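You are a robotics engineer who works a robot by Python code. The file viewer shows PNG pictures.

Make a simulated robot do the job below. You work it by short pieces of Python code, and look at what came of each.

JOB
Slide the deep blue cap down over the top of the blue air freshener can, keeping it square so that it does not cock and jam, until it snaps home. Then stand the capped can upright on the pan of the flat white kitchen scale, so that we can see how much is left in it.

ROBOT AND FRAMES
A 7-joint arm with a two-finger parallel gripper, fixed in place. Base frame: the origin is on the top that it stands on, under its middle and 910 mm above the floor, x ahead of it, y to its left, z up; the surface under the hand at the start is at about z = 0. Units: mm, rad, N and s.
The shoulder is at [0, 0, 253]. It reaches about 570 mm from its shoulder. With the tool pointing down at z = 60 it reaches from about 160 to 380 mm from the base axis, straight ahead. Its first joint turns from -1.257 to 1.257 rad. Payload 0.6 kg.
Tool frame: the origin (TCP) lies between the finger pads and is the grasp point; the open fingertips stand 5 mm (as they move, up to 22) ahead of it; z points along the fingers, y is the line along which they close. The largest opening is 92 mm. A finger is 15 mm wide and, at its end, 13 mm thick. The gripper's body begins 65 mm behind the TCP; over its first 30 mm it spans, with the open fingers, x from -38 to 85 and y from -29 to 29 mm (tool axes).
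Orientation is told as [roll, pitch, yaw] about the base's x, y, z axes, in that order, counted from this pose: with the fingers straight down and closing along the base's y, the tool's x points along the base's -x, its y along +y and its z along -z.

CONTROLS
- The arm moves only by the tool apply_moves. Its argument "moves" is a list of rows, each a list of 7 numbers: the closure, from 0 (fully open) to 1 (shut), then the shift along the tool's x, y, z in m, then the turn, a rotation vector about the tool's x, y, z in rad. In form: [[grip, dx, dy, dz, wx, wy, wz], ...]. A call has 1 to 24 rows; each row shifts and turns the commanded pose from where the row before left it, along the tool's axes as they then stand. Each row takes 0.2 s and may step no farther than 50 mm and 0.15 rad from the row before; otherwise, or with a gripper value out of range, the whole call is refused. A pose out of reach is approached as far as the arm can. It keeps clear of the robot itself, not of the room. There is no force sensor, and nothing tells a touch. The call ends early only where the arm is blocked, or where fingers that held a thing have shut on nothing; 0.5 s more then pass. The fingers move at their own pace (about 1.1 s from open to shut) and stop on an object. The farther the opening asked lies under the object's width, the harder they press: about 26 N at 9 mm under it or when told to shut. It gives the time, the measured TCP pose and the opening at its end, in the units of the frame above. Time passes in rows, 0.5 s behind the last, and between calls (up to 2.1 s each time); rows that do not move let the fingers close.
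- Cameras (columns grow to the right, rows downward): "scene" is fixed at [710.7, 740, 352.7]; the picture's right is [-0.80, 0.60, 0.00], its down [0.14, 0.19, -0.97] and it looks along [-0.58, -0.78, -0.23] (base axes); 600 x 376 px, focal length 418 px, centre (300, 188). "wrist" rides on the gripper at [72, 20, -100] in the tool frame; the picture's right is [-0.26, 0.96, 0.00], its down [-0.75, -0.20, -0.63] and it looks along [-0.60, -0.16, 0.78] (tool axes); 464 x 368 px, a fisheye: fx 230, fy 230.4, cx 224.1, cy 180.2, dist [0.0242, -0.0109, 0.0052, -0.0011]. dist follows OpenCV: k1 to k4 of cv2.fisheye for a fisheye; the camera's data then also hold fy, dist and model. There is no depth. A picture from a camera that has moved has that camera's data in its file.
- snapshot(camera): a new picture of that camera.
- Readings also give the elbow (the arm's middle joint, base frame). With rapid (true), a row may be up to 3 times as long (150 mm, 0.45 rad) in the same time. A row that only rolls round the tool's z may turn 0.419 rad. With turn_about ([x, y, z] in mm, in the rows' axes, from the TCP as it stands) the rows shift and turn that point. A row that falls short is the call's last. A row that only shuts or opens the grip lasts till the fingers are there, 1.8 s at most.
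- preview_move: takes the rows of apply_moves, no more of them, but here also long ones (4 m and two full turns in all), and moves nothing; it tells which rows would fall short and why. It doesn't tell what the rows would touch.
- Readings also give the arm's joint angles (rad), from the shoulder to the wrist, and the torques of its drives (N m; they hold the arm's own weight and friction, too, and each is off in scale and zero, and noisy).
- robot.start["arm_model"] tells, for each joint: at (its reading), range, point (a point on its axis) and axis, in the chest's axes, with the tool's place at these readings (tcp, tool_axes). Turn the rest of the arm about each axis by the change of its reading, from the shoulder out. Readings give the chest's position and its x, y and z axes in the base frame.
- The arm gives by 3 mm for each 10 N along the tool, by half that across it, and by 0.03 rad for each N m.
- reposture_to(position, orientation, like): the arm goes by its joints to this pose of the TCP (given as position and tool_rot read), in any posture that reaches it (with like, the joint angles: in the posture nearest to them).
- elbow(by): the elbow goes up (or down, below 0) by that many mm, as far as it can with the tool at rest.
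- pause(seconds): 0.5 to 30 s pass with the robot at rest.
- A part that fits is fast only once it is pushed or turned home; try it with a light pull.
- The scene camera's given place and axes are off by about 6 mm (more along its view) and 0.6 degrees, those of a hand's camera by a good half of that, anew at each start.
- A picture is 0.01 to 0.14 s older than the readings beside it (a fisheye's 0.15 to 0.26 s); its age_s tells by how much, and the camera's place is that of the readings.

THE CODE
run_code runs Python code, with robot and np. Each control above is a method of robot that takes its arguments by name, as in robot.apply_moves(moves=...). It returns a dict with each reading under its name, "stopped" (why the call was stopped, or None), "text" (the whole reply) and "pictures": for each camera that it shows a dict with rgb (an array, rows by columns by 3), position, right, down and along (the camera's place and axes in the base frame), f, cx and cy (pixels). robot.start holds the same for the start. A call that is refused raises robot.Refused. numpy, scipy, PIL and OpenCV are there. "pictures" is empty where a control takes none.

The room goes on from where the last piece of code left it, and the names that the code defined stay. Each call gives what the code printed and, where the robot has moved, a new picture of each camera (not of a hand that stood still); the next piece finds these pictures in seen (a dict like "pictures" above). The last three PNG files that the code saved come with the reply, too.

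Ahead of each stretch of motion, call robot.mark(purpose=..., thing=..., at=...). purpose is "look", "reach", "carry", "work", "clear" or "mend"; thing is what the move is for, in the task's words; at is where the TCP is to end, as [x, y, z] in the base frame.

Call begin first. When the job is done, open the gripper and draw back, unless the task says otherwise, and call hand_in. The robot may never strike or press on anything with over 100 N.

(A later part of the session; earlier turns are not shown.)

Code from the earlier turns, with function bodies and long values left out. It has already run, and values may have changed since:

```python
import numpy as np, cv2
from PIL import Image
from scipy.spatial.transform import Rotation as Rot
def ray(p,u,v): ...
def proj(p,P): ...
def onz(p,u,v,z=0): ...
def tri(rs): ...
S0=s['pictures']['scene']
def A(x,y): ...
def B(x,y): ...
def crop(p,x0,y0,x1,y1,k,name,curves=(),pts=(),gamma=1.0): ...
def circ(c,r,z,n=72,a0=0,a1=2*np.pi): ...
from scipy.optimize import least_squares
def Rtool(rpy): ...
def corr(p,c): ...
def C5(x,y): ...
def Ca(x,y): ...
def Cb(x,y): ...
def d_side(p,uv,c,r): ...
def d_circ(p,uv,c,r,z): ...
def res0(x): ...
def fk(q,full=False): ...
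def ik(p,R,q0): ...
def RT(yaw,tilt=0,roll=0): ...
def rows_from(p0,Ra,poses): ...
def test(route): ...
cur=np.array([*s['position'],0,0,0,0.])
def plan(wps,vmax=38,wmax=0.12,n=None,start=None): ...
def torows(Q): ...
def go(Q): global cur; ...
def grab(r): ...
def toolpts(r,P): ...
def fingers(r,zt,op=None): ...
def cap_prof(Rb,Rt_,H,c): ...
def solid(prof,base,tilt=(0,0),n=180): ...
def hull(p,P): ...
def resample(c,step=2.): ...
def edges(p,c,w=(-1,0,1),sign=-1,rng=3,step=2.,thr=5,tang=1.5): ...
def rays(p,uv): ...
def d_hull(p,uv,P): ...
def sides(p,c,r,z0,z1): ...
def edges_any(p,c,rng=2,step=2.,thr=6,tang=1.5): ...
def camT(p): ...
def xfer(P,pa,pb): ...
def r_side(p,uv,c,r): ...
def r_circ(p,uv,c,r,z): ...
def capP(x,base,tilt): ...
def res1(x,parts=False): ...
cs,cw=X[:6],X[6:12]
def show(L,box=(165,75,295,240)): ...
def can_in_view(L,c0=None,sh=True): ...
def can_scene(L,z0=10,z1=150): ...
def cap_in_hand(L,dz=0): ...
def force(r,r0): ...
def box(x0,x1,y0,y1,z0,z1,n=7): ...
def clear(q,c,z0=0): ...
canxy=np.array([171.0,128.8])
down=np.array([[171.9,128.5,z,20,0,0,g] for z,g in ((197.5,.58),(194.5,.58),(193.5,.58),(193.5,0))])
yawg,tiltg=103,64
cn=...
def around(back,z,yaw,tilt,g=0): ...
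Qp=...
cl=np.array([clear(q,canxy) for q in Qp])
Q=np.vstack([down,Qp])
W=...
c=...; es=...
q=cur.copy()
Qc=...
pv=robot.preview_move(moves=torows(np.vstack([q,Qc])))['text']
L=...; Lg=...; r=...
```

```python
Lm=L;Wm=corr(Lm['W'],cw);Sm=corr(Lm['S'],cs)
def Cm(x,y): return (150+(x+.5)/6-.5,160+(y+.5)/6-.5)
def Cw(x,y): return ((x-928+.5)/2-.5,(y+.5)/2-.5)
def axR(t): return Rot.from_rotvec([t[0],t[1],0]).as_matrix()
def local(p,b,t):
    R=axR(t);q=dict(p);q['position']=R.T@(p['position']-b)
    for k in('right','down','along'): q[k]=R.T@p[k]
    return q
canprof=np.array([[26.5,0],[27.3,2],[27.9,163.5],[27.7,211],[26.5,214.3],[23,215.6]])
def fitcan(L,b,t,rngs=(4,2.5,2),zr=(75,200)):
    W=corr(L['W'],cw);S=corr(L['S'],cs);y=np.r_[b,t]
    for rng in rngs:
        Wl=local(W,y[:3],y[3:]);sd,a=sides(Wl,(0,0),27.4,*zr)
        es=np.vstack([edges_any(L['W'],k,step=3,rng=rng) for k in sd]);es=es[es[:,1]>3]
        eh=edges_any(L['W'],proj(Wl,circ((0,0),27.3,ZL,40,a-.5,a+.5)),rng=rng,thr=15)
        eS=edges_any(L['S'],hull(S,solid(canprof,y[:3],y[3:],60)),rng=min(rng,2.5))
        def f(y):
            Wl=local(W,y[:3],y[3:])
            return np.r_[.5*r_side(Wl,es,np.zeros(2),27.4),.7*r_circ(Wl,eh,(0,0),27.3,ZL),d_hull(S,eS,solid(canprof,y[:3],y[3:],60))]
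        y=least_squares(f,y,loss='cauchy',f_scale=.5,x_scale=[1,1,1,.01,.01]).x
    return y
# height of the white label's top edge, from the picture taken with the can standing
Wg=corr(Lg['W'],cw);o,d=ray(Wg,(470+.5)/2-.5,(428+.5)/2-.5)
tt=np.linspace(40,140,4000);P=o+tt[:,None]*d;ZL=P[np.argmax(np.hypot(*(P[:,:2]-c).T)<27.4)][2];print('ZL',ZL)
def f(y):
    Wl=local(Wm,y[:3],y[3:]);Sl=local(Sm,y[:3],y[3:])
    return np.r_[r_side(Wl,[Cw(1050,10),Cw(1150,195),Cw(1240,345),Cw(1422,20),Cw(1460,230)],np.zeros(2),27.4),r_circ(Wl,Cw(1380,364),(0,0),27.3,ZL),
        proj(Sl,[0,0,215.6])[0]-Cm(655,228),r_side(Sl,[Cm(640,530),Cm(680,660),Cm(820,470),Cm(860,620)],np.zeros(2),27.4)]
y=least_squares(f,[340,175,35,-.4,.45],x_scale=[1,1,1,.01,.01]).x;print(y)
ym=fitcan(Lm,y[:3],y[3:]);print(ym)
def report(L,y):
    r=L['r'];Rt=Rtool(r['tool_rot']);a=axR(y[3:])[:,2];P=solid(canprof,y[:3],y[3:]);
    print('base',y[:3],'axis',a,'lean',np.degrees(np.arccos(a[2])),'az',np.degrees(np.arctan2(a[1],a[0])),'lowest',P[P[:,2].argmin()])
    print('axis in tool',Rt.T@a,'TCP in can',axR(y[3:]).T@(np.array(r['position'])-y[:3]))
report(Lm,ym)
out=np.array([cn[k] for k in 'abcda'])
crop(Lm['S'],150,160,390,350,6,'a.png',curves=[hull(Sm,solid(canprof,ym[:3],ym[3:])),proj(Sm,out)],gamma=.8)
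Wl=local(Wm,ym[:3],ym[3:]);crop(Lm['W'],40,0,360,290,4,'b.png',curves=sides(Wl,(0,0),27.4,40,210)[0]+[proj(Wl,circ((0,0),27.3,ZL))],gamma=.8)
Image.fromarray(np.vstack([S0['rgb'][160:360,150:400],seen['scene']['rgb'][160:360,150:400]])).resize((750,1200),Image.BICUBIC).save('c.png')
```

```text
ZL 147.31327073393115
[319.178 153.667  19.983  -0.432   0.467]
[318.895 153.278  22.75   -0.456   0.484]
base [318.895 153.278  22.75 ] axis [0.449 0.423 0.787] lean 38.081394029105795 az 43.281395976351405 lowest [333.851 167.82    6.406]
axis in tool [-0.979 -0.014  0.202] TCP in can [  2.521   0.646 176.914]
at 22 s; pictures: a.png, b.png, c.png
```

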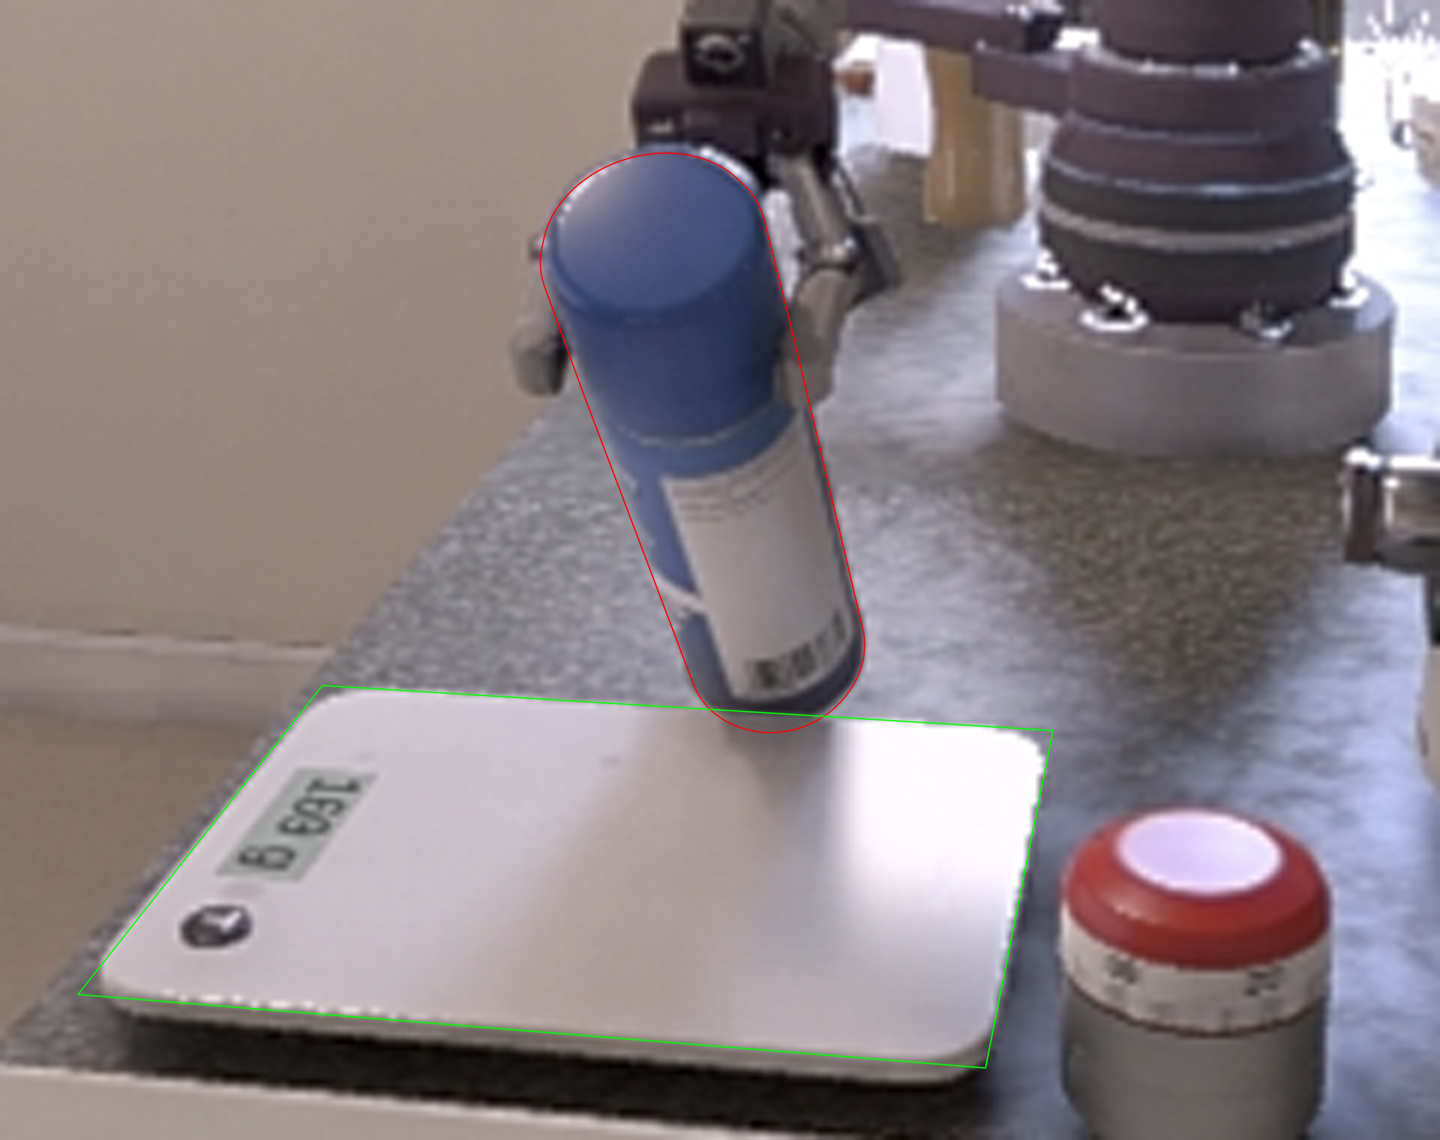

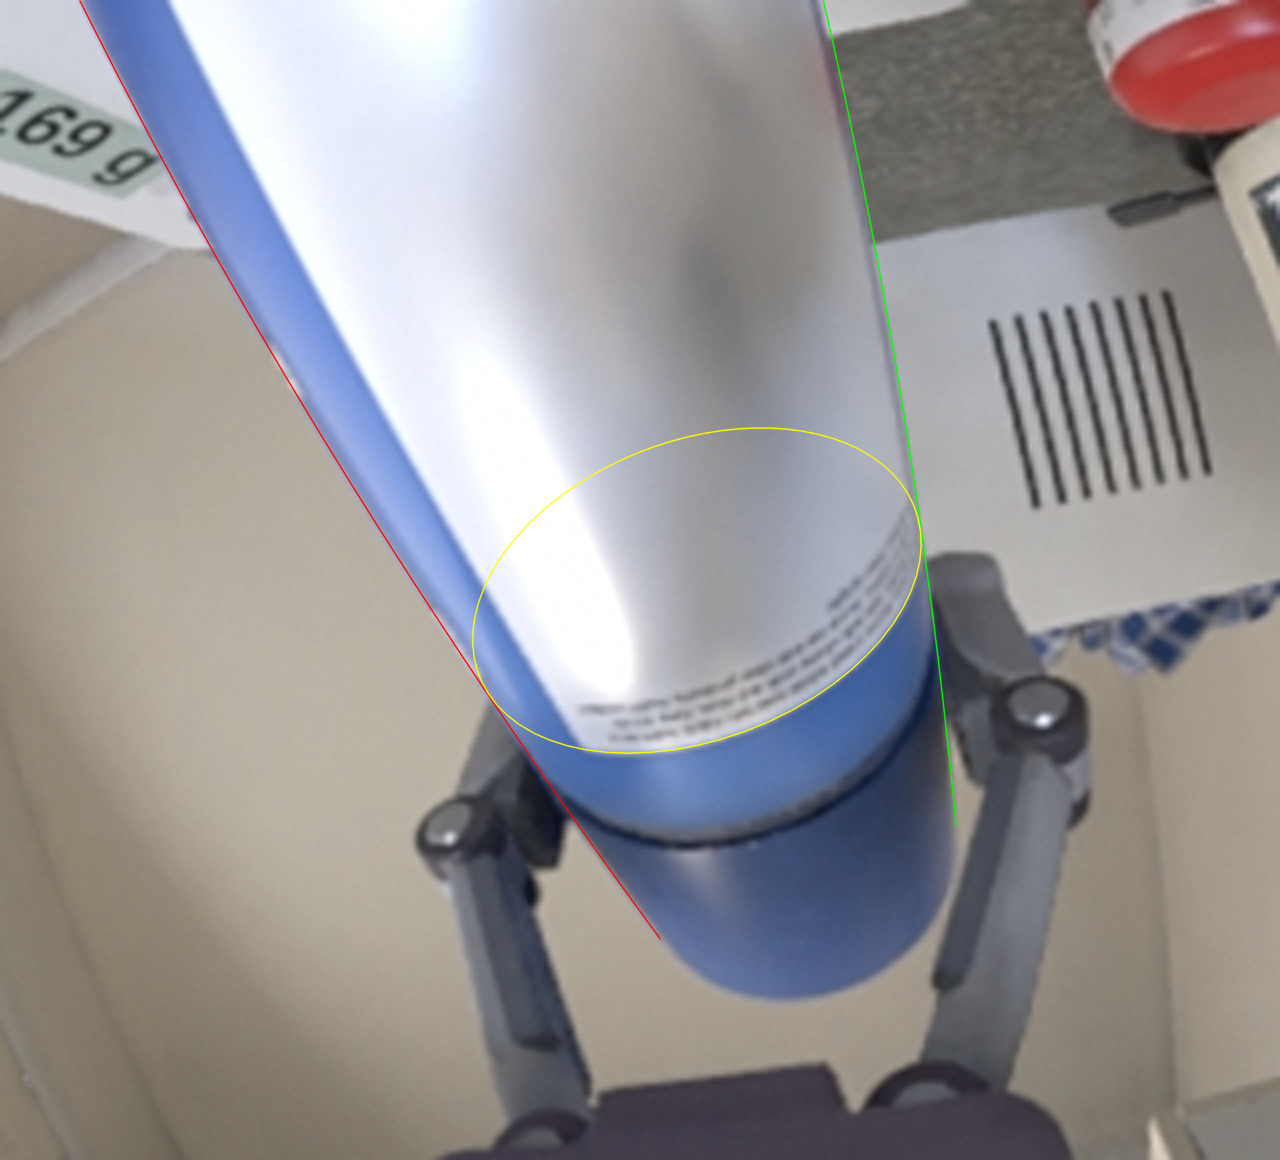

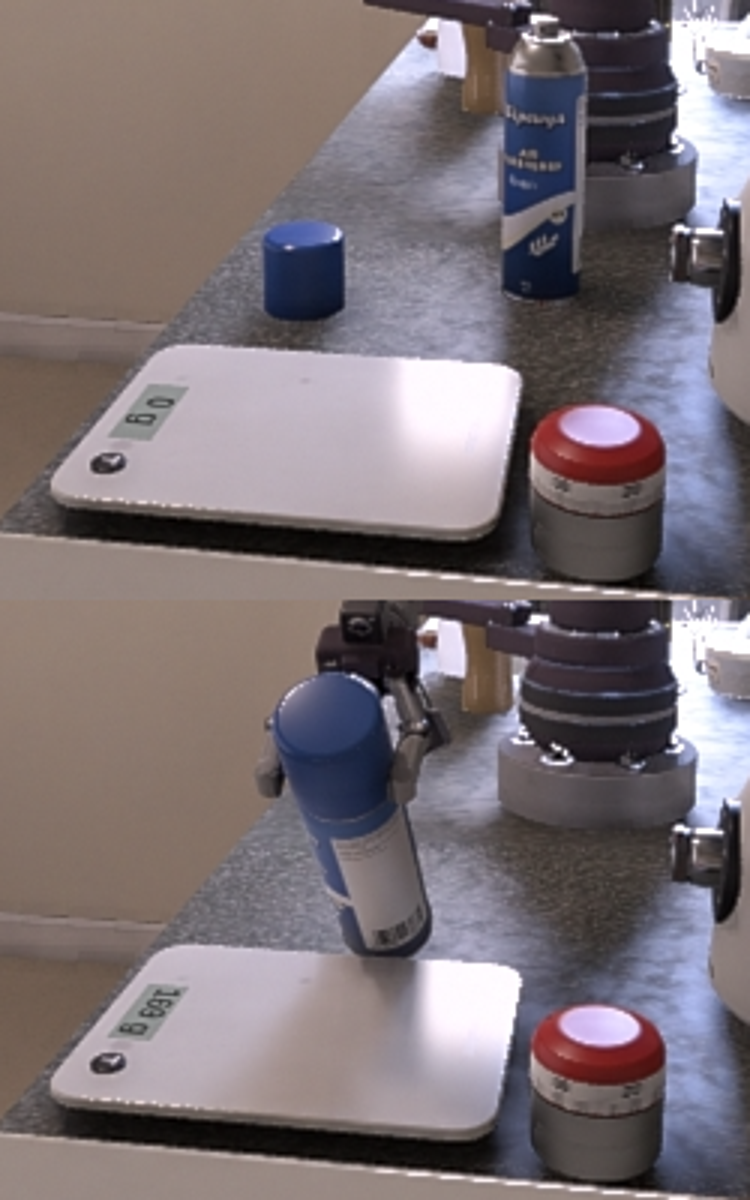

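```python
print('ages',Lg['W']['age_s'],Lm['W']['age_s'])
robot.mark(purpose='mend',thing='capped air freshener can',at=[401,229,175])
q=cur.copy();q[6]=1
Q=np.vstack([q,q,q,plan([(401,229,175,45,66,0,1)],start=q,vmax=6)])
r=go(Q);L=grab(r)
def guess(Lprev,yprev,L):
    P=xfer(np.array([yprev[:3],yprev[:3]+axR(yprev[3:])[:,2]*100]),corr(Lprev['W'],cw),corr(L['W'],cw));a=(P[1]-P[0])/100
    v=np.cross([0,0,1],a);return np.r_[P[0],(v/np.linalg.norm(v)*np.arccos(a[2]))[:2]]
def view(L,y):
    S=corr(L['S'],cs);Wl=local(corr(L['W'],cw),y[:3],y[3:])
    crop(L['S'],150,130,390,350,5,'a.png',curves=[hull(S,solid(canprof,y[:3],y[3:])),proj(S,out)],gamma=.8)
    crop(L['W'],0,0,400,300,3,'b.png',curves=sides(Wl,(0,0),27.4,40,210)[0]+[proj(Wl,circ((0,0),27.3,ZL))],gamma=.8)
g=guess(Lm,ym,L);y2=fitcan(L,g[:3],g[3:],rngs=(6,4,2.5,2));report(L,y2);view(L,y2);L2=L
```

```text
ages 0.225 0.218
cmd [401. 229. 175.  45.  66.   0.   1.] 8 rows; stopped: None
time_s: 24.5
position: [400.6, 229.7, 175.0]
tool_rot: [0.005, -1.155, 0.78]
opening: 55.6
joint angles: [-0.166, 0.845, 0.22, 1.543, -0.367, -0.265, -0.459]
joint torques: [-0.27, -6.5, 1.25, -3.56, -0.6, -0.84, 0.04]
elbow: [155.5, 29.9, 364.0]
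joints allow a turn about the tool's z of: [4.887, -4.887]
base [323.385 155.008  31.435] axis [0.423 0.406 0.81 ] lean 35.94007626489745 az 43.82507662473769 lowest [338.808 169.923  15.881]
axis in tool [-0.978 -0.01   0.21 ] TCP in can [  1.668   2.182 179.289]
at 25 s; pictures: scene, wrist, a.png, b.png
```

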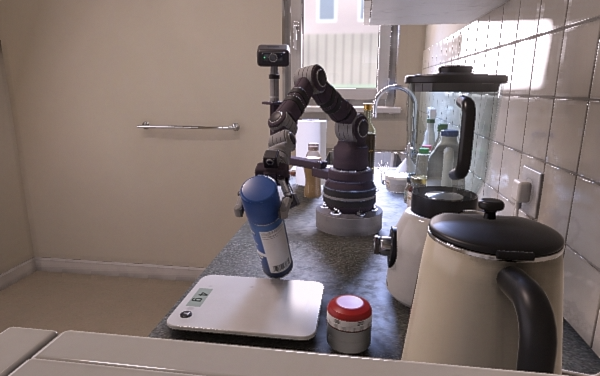

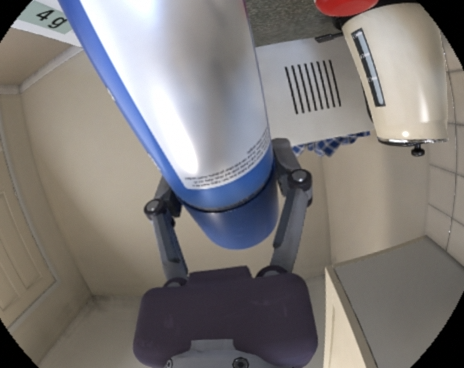

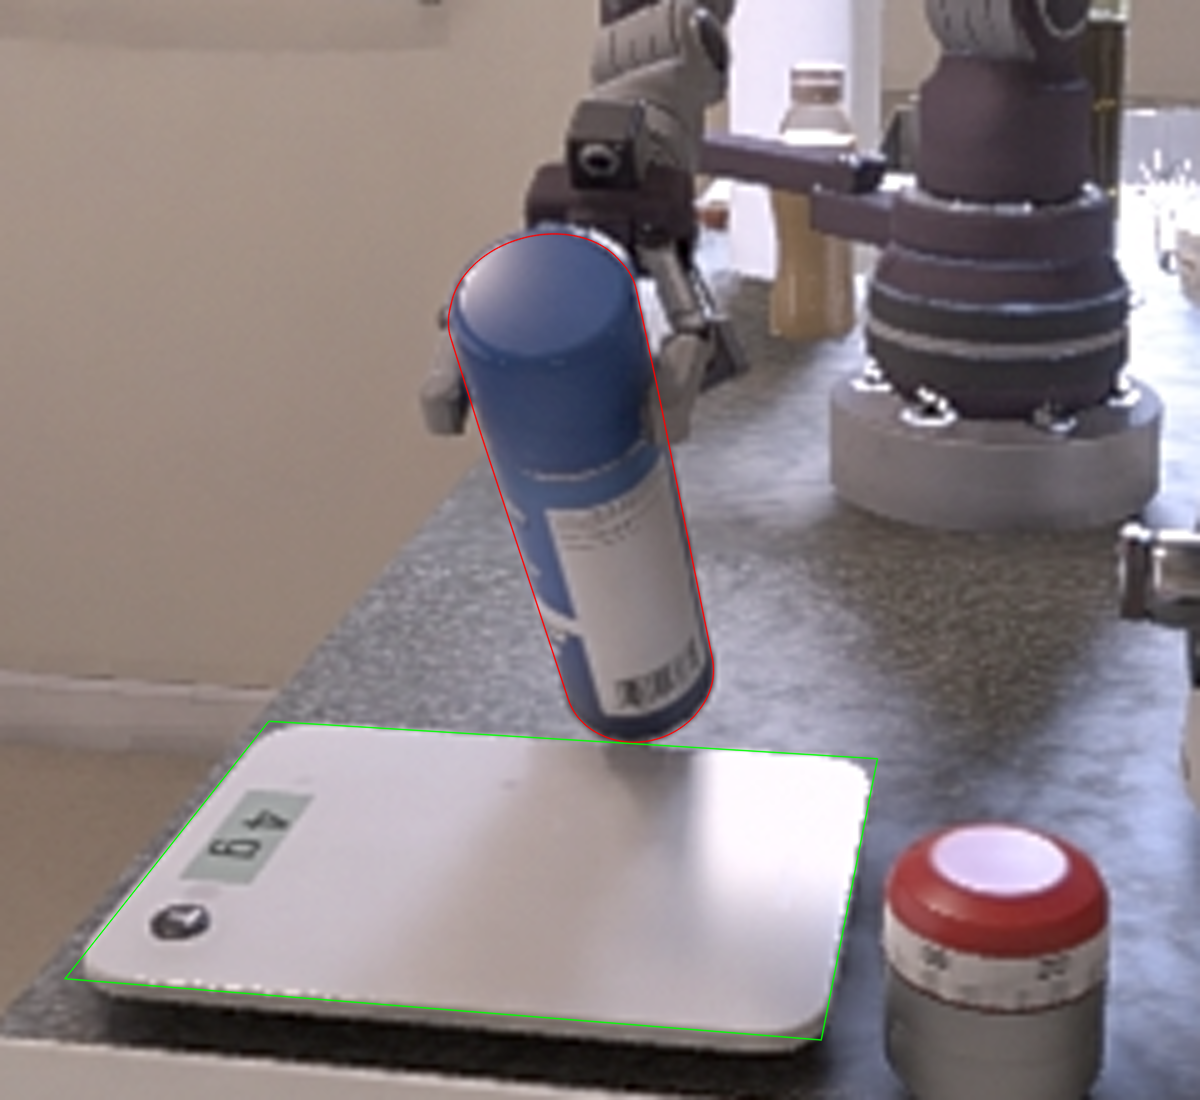

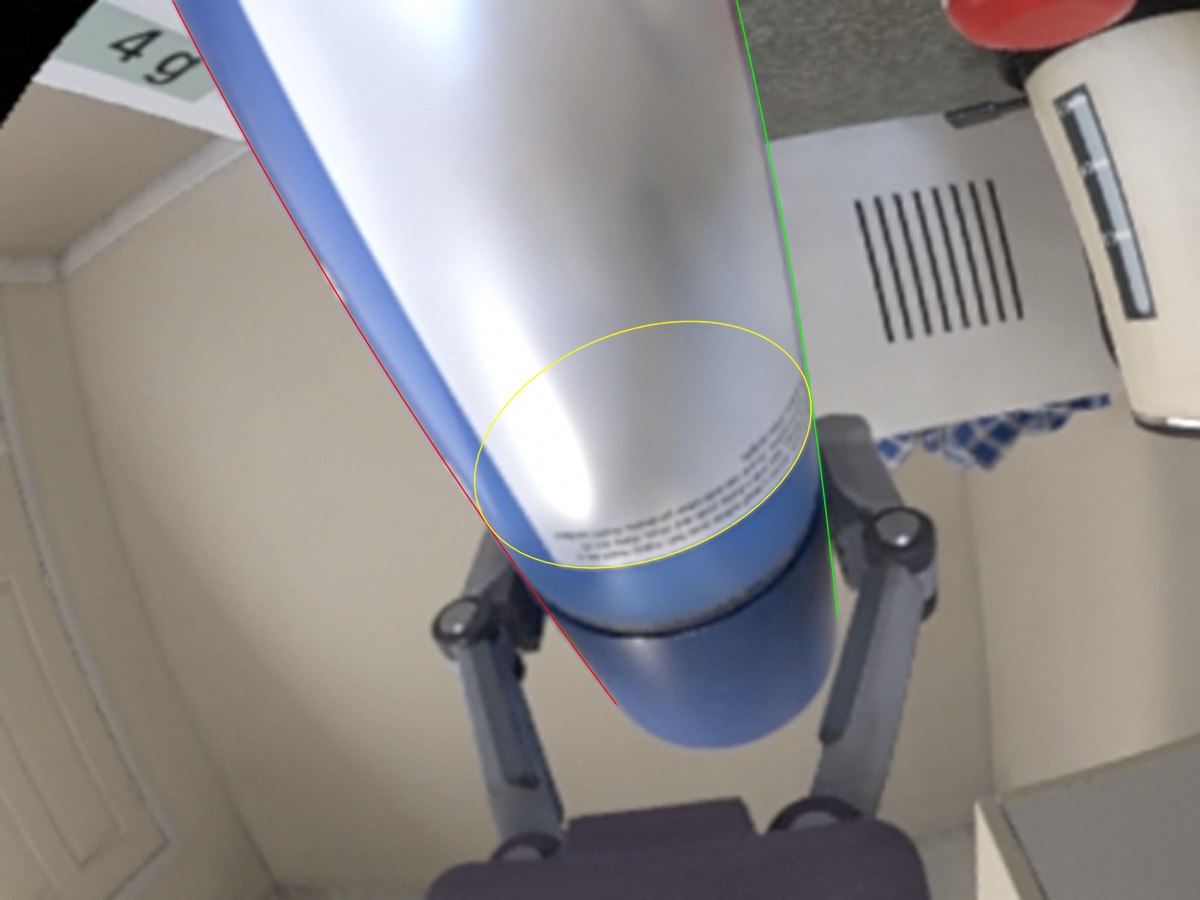

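```python
Q=plan([(401,229,188,45,69,0,1),(402,230,206,45,84,0,1),(403,231,205,45,101.5,0,1)],vmax=12,wmax=.08)
def lowest(q,L,y):
    P=solid(canprof,y[:3],y[3:],60);Pt=(P-L['r']['position'])@Rtool(L['r']['tool_rot'])
    P=Pt@RT(*q[3:6]).T+q[:3];return P[P[:,2].argmin()]
print(np.array([lowest(q,L2,y2) for q in Q]))
pv=robot.preview_move(moves=torows(Q))['text'];print(pv)
if pv.startswith('every'):
    robot.mark(purpose='mend',thing='capped air freshener can',at=[403,231,205])
    r=go(Q);L=grab(r)
    g=guess(L2,y2,L);y3=fitcan(L,g[:3],g[3:],rngs=(6,4,2.5,2));report(L,y3);view(L,y3);L3=L
```

```text
[[341.032 169.185  18.83 ]
 [344.283 172.435  23.744]
 [352.705 180.858  27.404]
 [361.732 189.885  28.993]
 [371.001 199.153  29.276]
 [380.384 208.537  27.734]
 [389.844 217.996  25.964]
 [399.36  227.513  25.047]
 [410.635 234.885  24.903]
 [418.481 238.892  25.179]
 [425.228 228.806  25.37 ]]
every row is in reach
cmd [403.  231.  205.   45.  101.5   0.    1. ] 11 rows; stopped: None
time_s: 27.2
position: [402.1, 230.0, 205.3]
tool_rot: [-3.131, -1.371, -2.368]
opening: 55.6
joint angles: [-0.119, 1.248, 0.155, 1.377, -1.101, -0.848, -1.018]
joint torques: [-0.24, -6.07, 1.62, -2.9, -1.15, -0.59, 0.06]
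elbow: [185.5, 26.8, 293.1]
joints allow a turn about the tool's z of: [5.061, -5.585]
base [397.372 226.778  28.474] axis [0.026 0.01  1.   ] lean 1.6128558402836168 az 20.374093009579845 lowest [422.264 235.837  27.728]
axis in tool [-0.975 -0.014  0.223] TCP in can [  0.06    1.489 176.912]
at 27 s; pictures: scene, wrist, a.png, b.png
```

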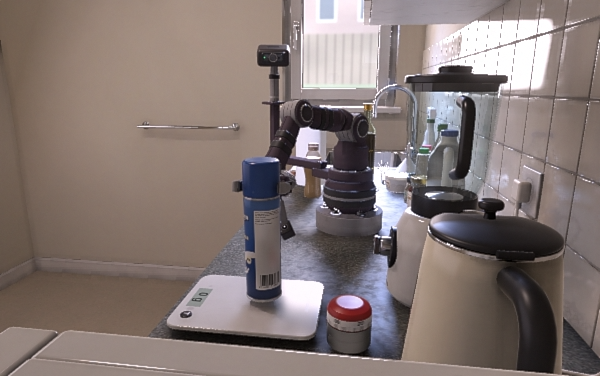

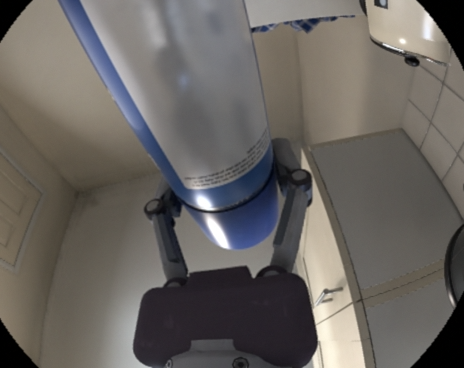

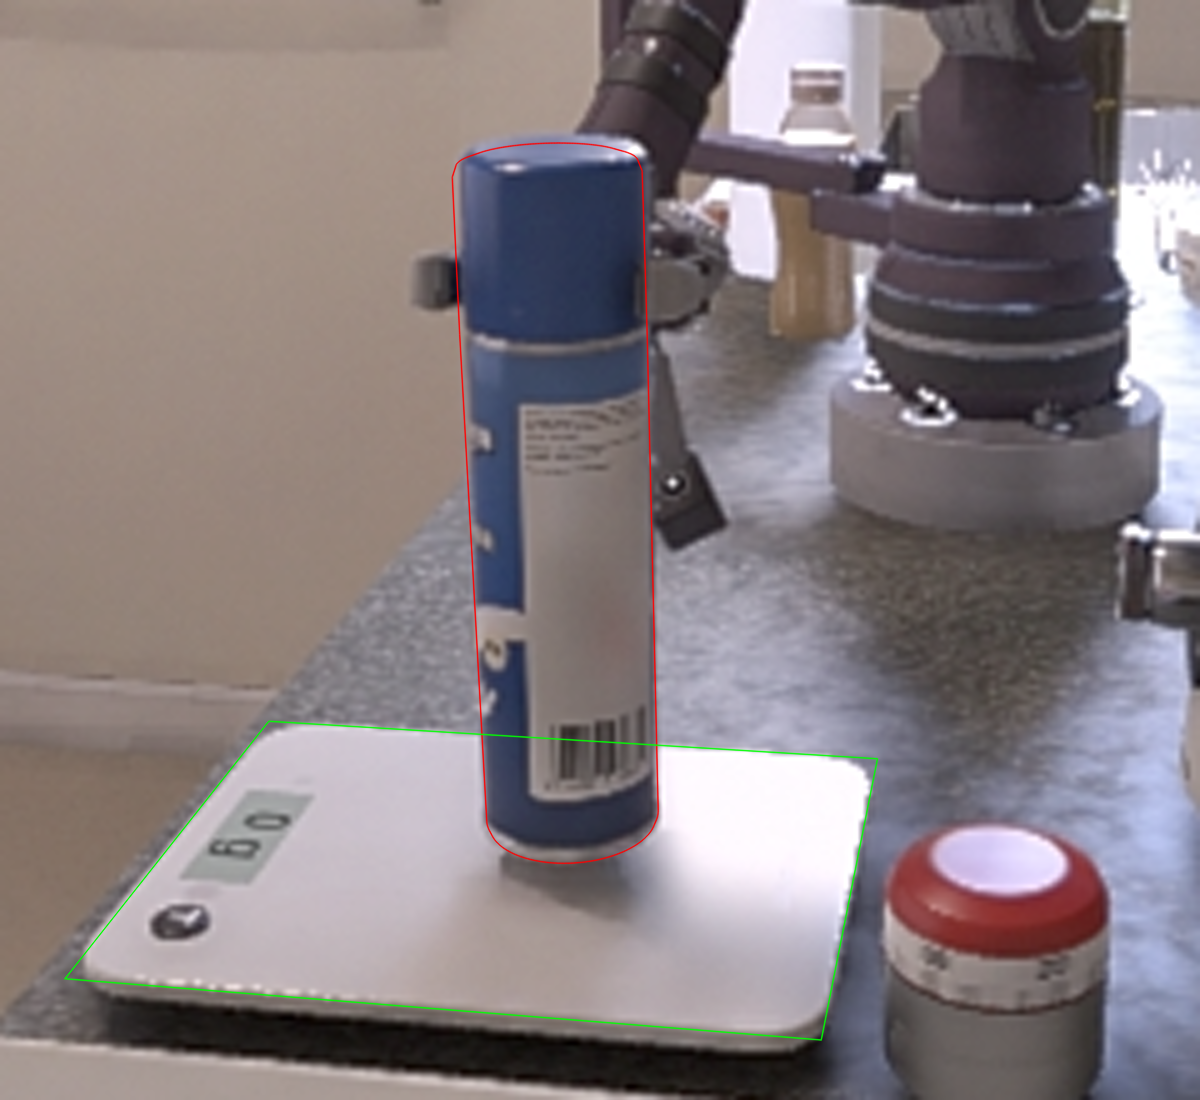

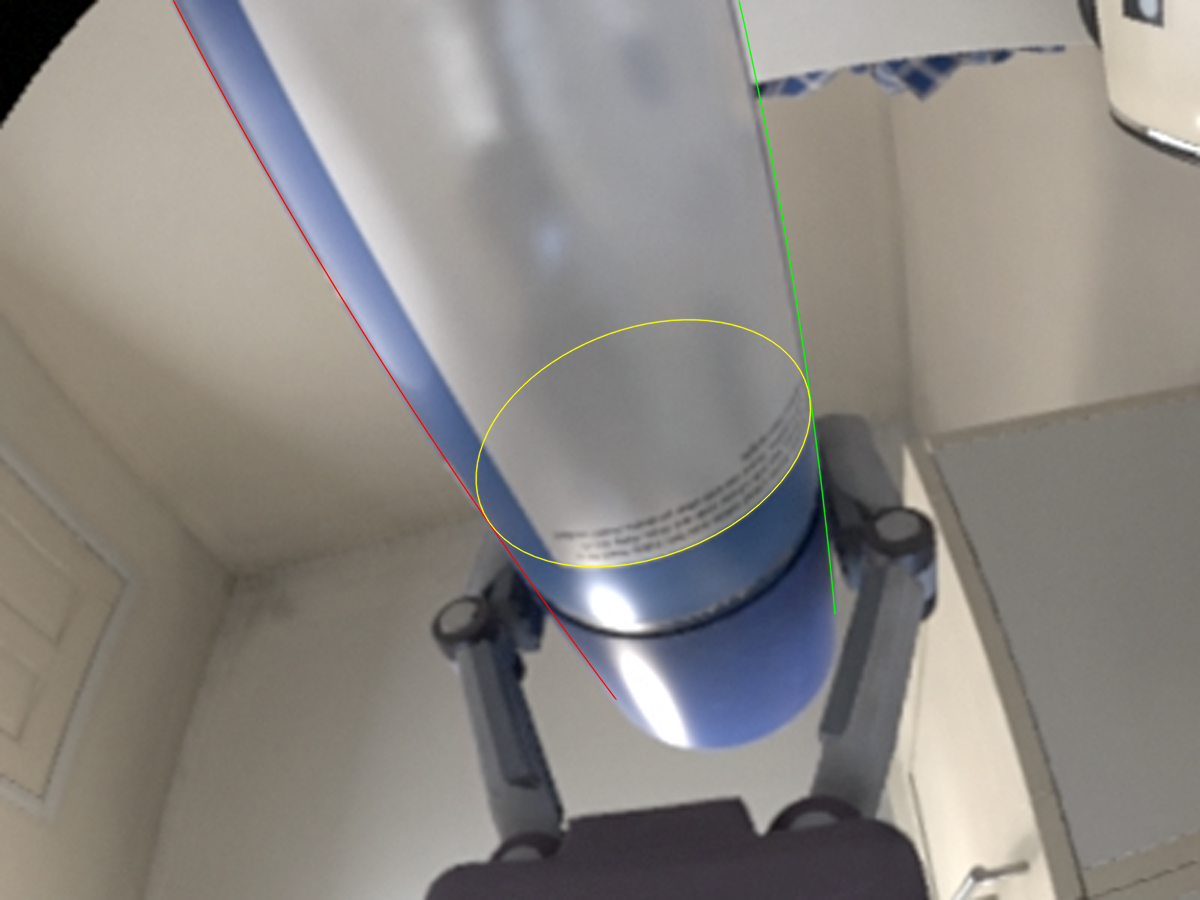

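```python
robot.mark(purpose='carry',thing='capped air freshener can',at=[403,231,194])
r=go(np.array([[403,231,z,45,t,0,1] for z,t in((202,101.9),(198,102.3),(195.5,102.3),(194,102.3))]));L=grab(r)
g=guess(L3,y3,L);y4=fitcan(L,g[:3],g[3:]);report(L,y4);view(L,y4);L4=L
def disp(p,name='c.png'):
    src=np.float32([[213.5,289],[200.5,307.5],[185,306],[199,287]]);dst=np.float32([[0,0],[500,0],[500,240],[0,240]])
    Image.fromarray(cv2.warpPerspective(p['rgb'],cv2.getPerspectiveTransform(src-.5,dst),(500,240),flags=cv2.INTER_CUBIC)).save(name)
disp(L['S'])
```

```text
cmd [403.  231.  194.   45.  102.3   0.    1. ] 4 rows; stopped: None
time_s: 28.4
position: [402.5, 230.2, 196.0]
tool_rot: [3.141, -1.362, -2.357]
opening: 55.6
joint angles: [-0.126, 1.312, 0.148, 1.318, -1.127, -0.855, -1.033]
joint torques: [0.02, -6.01, 1.33, -2.57, -1.3, -0.69, -0.04]
elbow: [187.7, 26.1, 280.4]
joints allow a turn about the tool's z of: [5.061, -5.411]
base [400.808 231.358  20.031] axis [ 0.006 -0.006  1.   ] lean 0.5019467797126886 az -47.67840841270536 lowest [418.539 211.666  19.799]
axis in tool [-0.978 -0.009  0.207] TCP in can [  0.654  -0.018 175.98 ]
at 28 s; pictures: scene, wrist, a.png, b.png, c.png
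```

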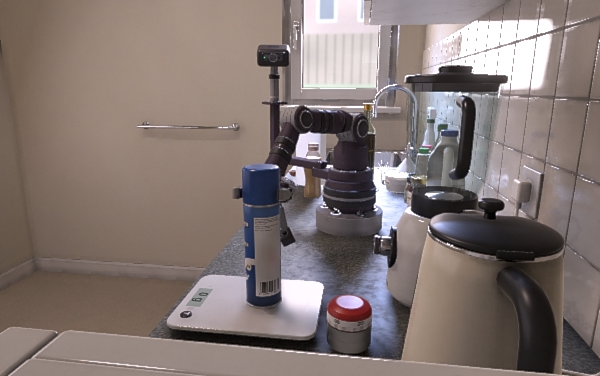

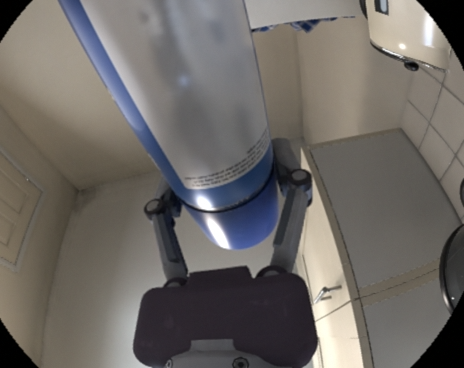

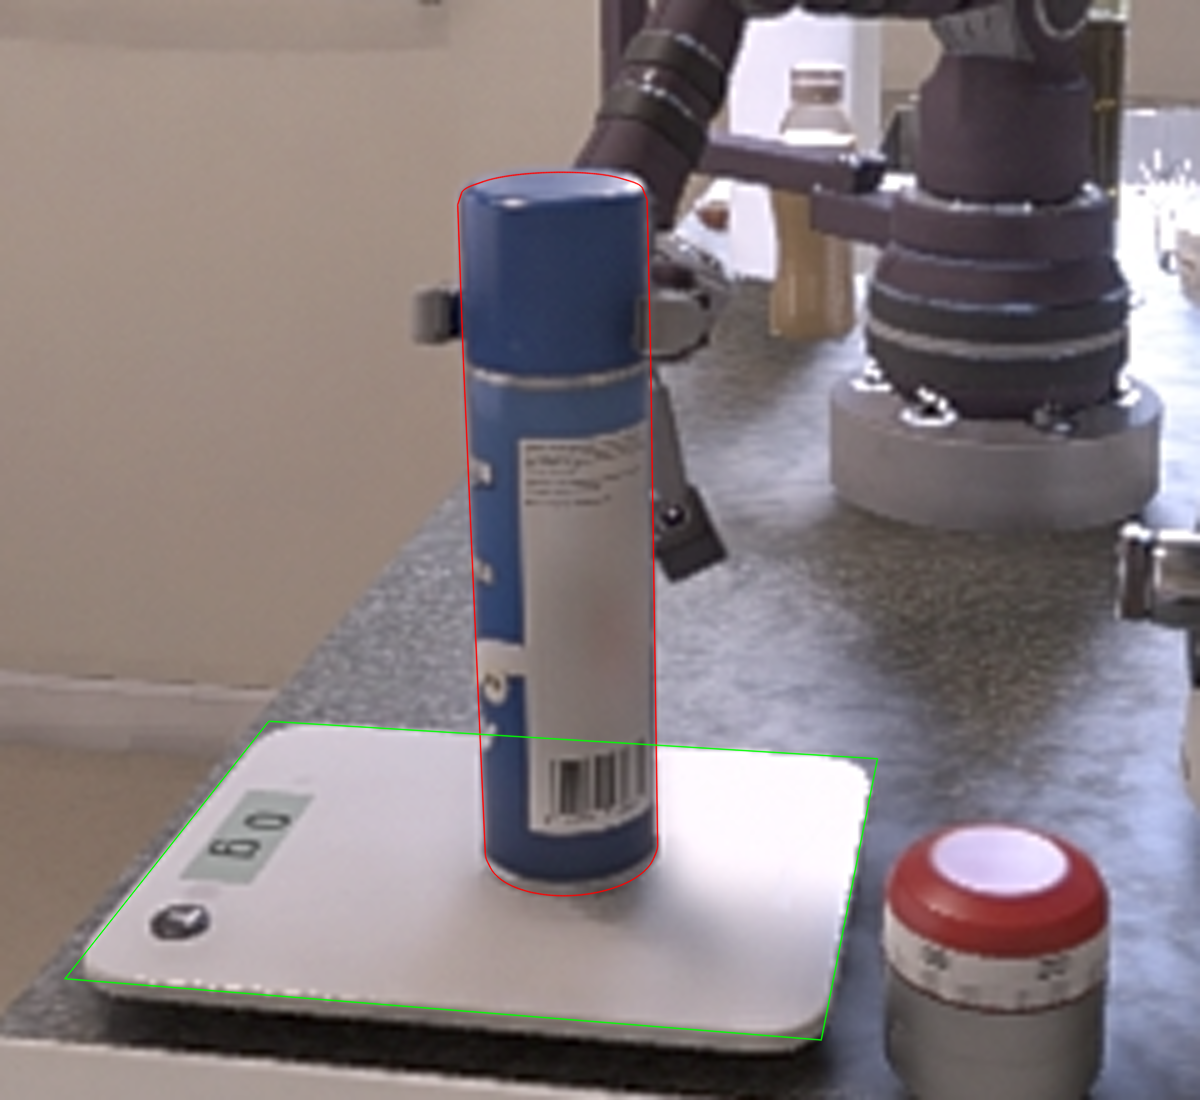

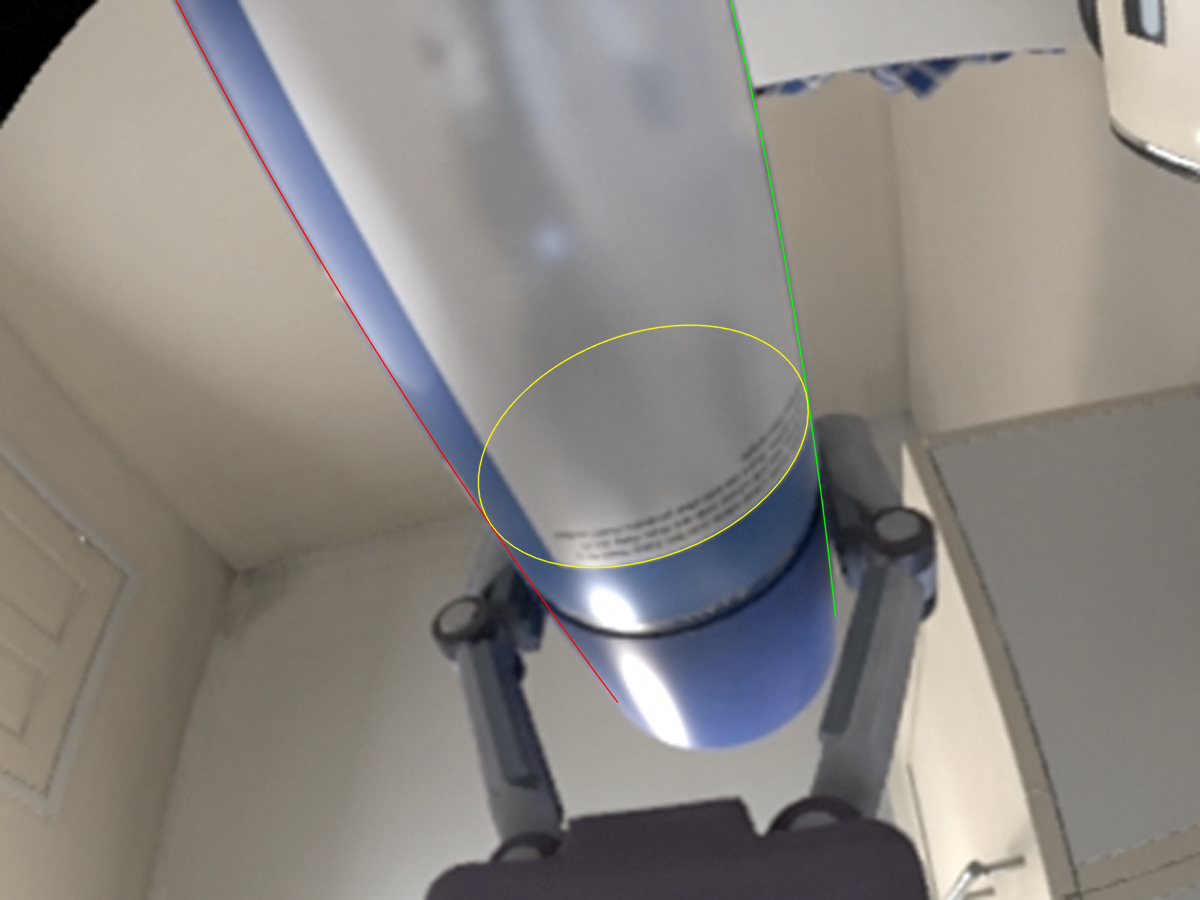

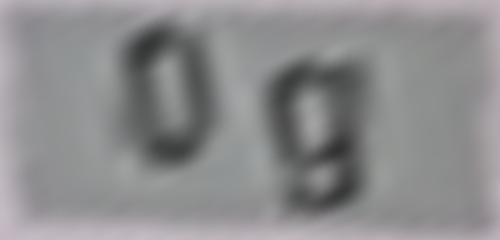

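```python
r=go(np.array([[403,231,z,45,102.3,0,1] for z in(192.5,191.2)]));L=grab(r)
g=guess(L4,y4,L);y5=fitcan(L,g[:3],g[3:]);report(L,y5);view(L,y5);L5=L
disp(L['S']);print(force(r,L4['r'])*1000)
```

```text
cmd [403.  231.  191.2  45.  102.3   0.    1. ] 2 rows; stopped: None
time_s: 29.1
position: [402.8, 232.2, 193.9]
tool_rot: [-3.12, -1.361, -2.379]
opening: 55.6
joint angles: [-0.129, 1.318, 0.145, 1.319, -1.133, -0.859, -1.044]
joint torques: [-0.5, -4.61, 0.76, -0.82, -0.36, -0.24, 0.08]
elbow: [189.4, 25.6, 279.3]
joints allow a turn about the tool's z of: [5.061, -5.411]
base [398.807 228.399  16.262] axis [0.018 0.004 1.   ] lean 1.0504007110894655 az 13.46939793285595 lowest [424.516 234.809  15.776]
axis in tool [-0.975 -0.014  0.223] TCP in can [  0.825   3.043 177.695]
[-1.286  0.429 -4.176]
at 29 s; pictures: scene, wrist, a.png, b.png, c.png
```

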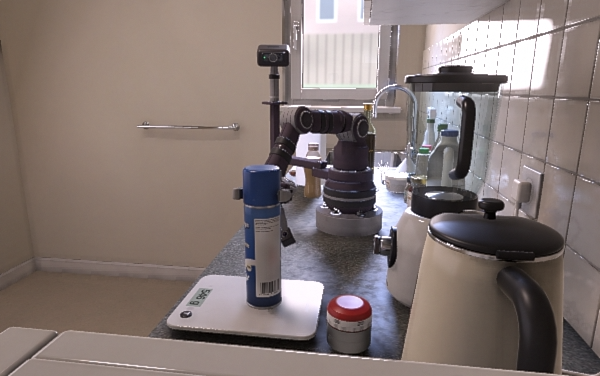

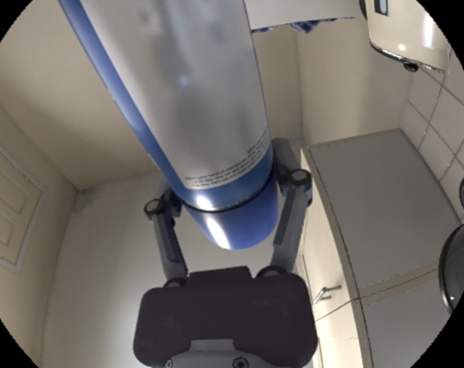

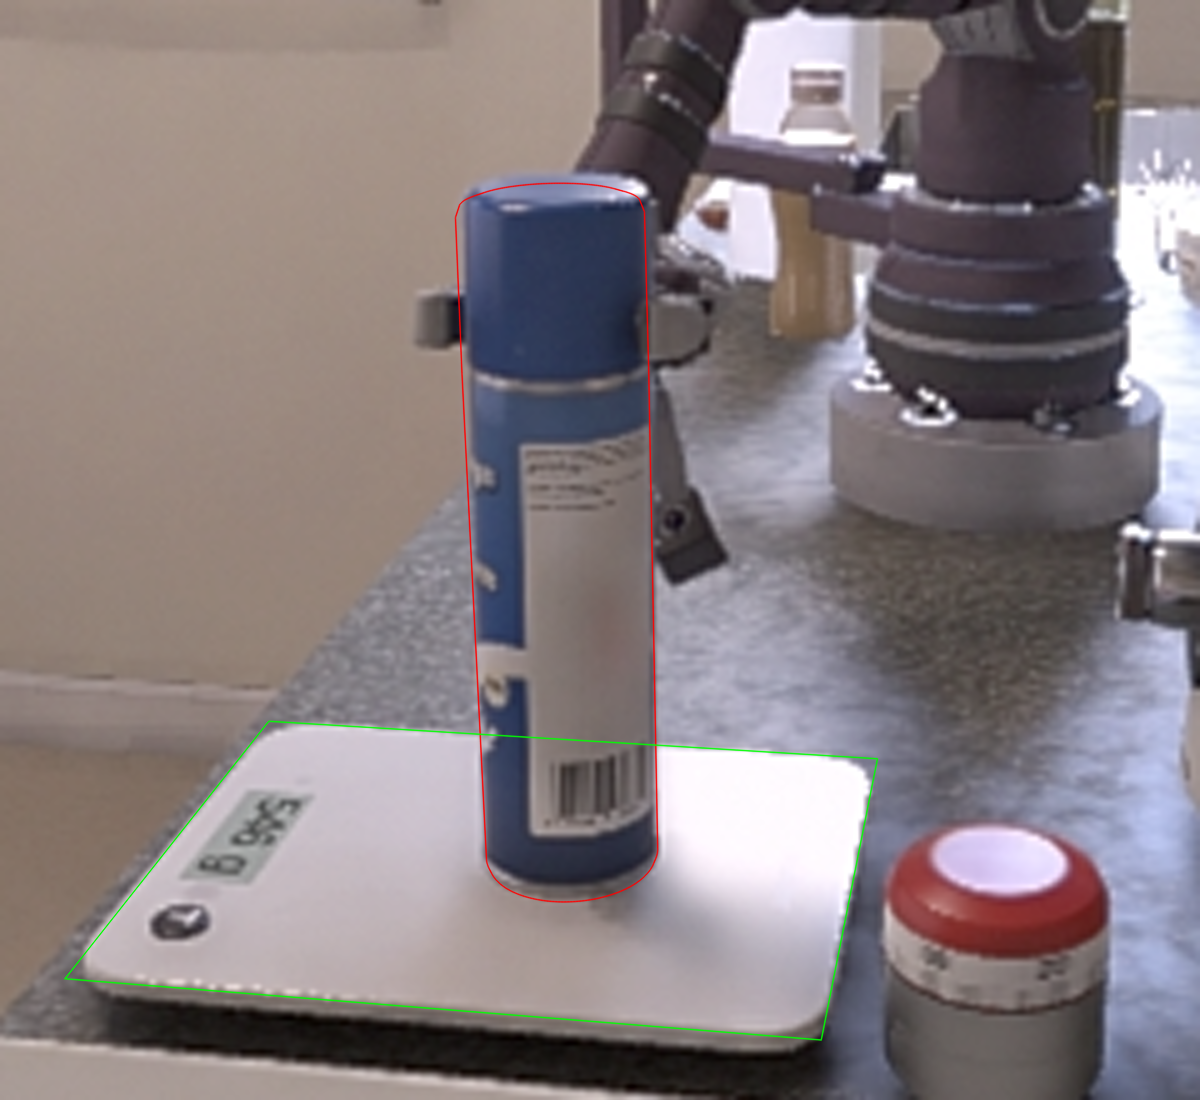

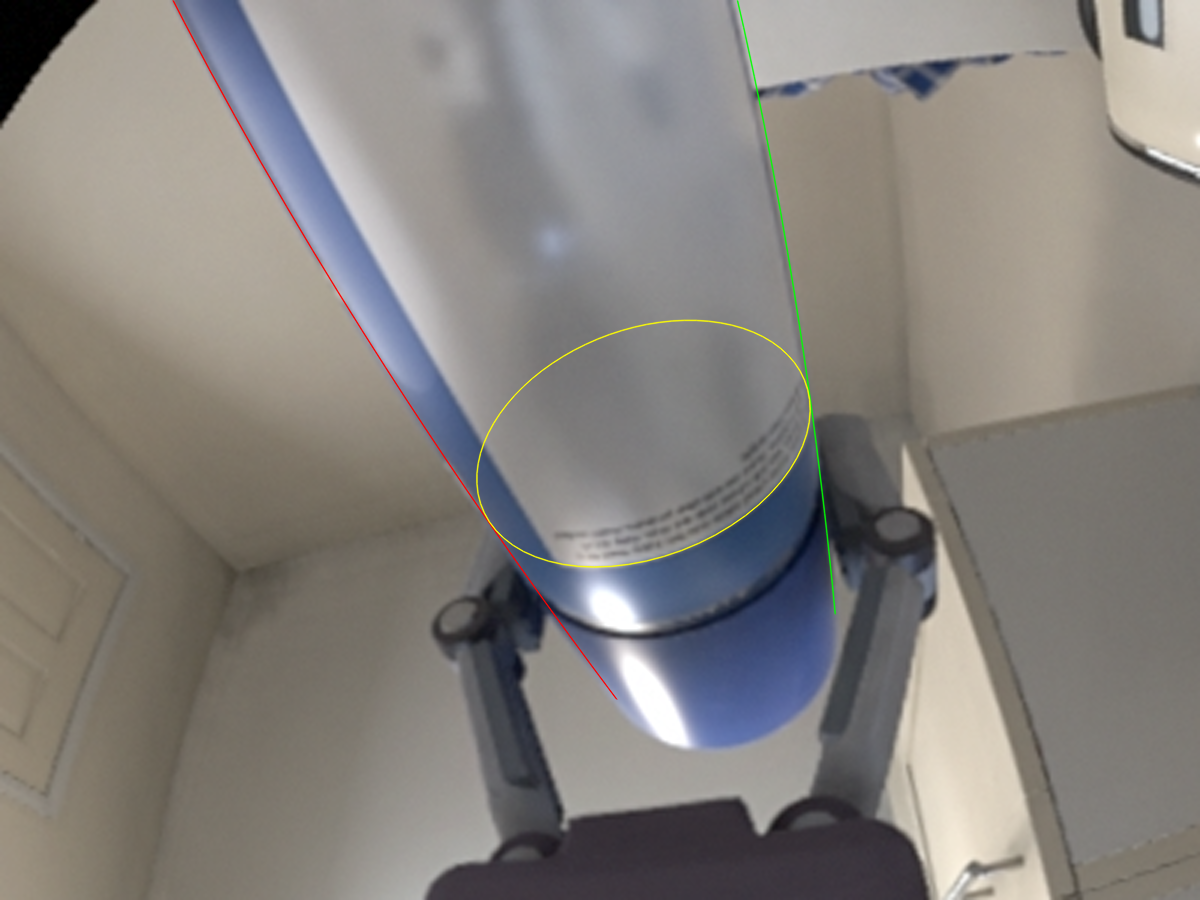

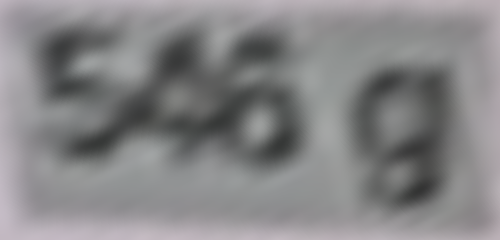

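```python
q=cur.copy();q[6]=0
Q=plan([(368,196,197,45,98,0,0),(328,156,225,45,78,0,0)],start=q,vmax=26,wmax=.12)
print([round(float(clear(k,np.array([401,230]),18)),1) for k in Q])
pv=robot.preview_move(moves=torows(np.vstack([q,Q])))['text'];print(pv)
if pv.startswith('every'):
    robot.mark(purpose='clear',thing='capped air freshener can',at=[328,156,225])
    r=go(np.array([q]))
    if r['opening']>85: r=go(Q)
    L=grab(r)
    crop(L['S'],150,100,420,360,4,'a.png',curves=[proj(corr(L['S'],cs),out)],gamma=.8)
    crop(L['W'],0,0,464,368,3,'b.png',gamma=.8);disp(L['S'])
```

```text
[17.3, 19.2, 29.2, 44.4, 59.9, 70.8, 76.8, 79.5]
every row is in reach
cmd [403.  231.  191.2  45.  102.3   0.    0. ] 1 rows; stopped: None
time_s: 30.2
position: [402.3, 230.9, 191.5]
tool_rot: [-3.126, -1.353, -2.372]
opening: 92.2
joint angles: [-0.131, 1.339, 0.143, 1.299, -1.147, -0.864, -1.051]
joint torques: [0.11, -5.21, 1.04, -1.72, -0.76, -0.35, 0.01]
elbow: [187.9, 30.4, 273.9]
joints allow a turn about the tool's z of: [5.061, -5.411]
cmd [328. 156. 225.  45.  78.   0.   0.] 8 rows; stopped: None
time_s: 32.4
position: [330.8, 155.5, 225.1]
tool_rot: [-0.003, -1.359, 0.791]
opening: 92.2
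joint angles: [0.113, 0.513, 0.072, 2.217, -0.984, -0.529, -0.929]
joint torques: [-0.57, -3.54, 0.43, -1.86, -0.74, -0.35, 0.04]
elbow: [109.1, -12.9, 405.8]
joints allow a turn about the tool's z of: [4.014, -2.094]
at 32 s; pictures: scene, wrist, a.png, b.png, c.png
```

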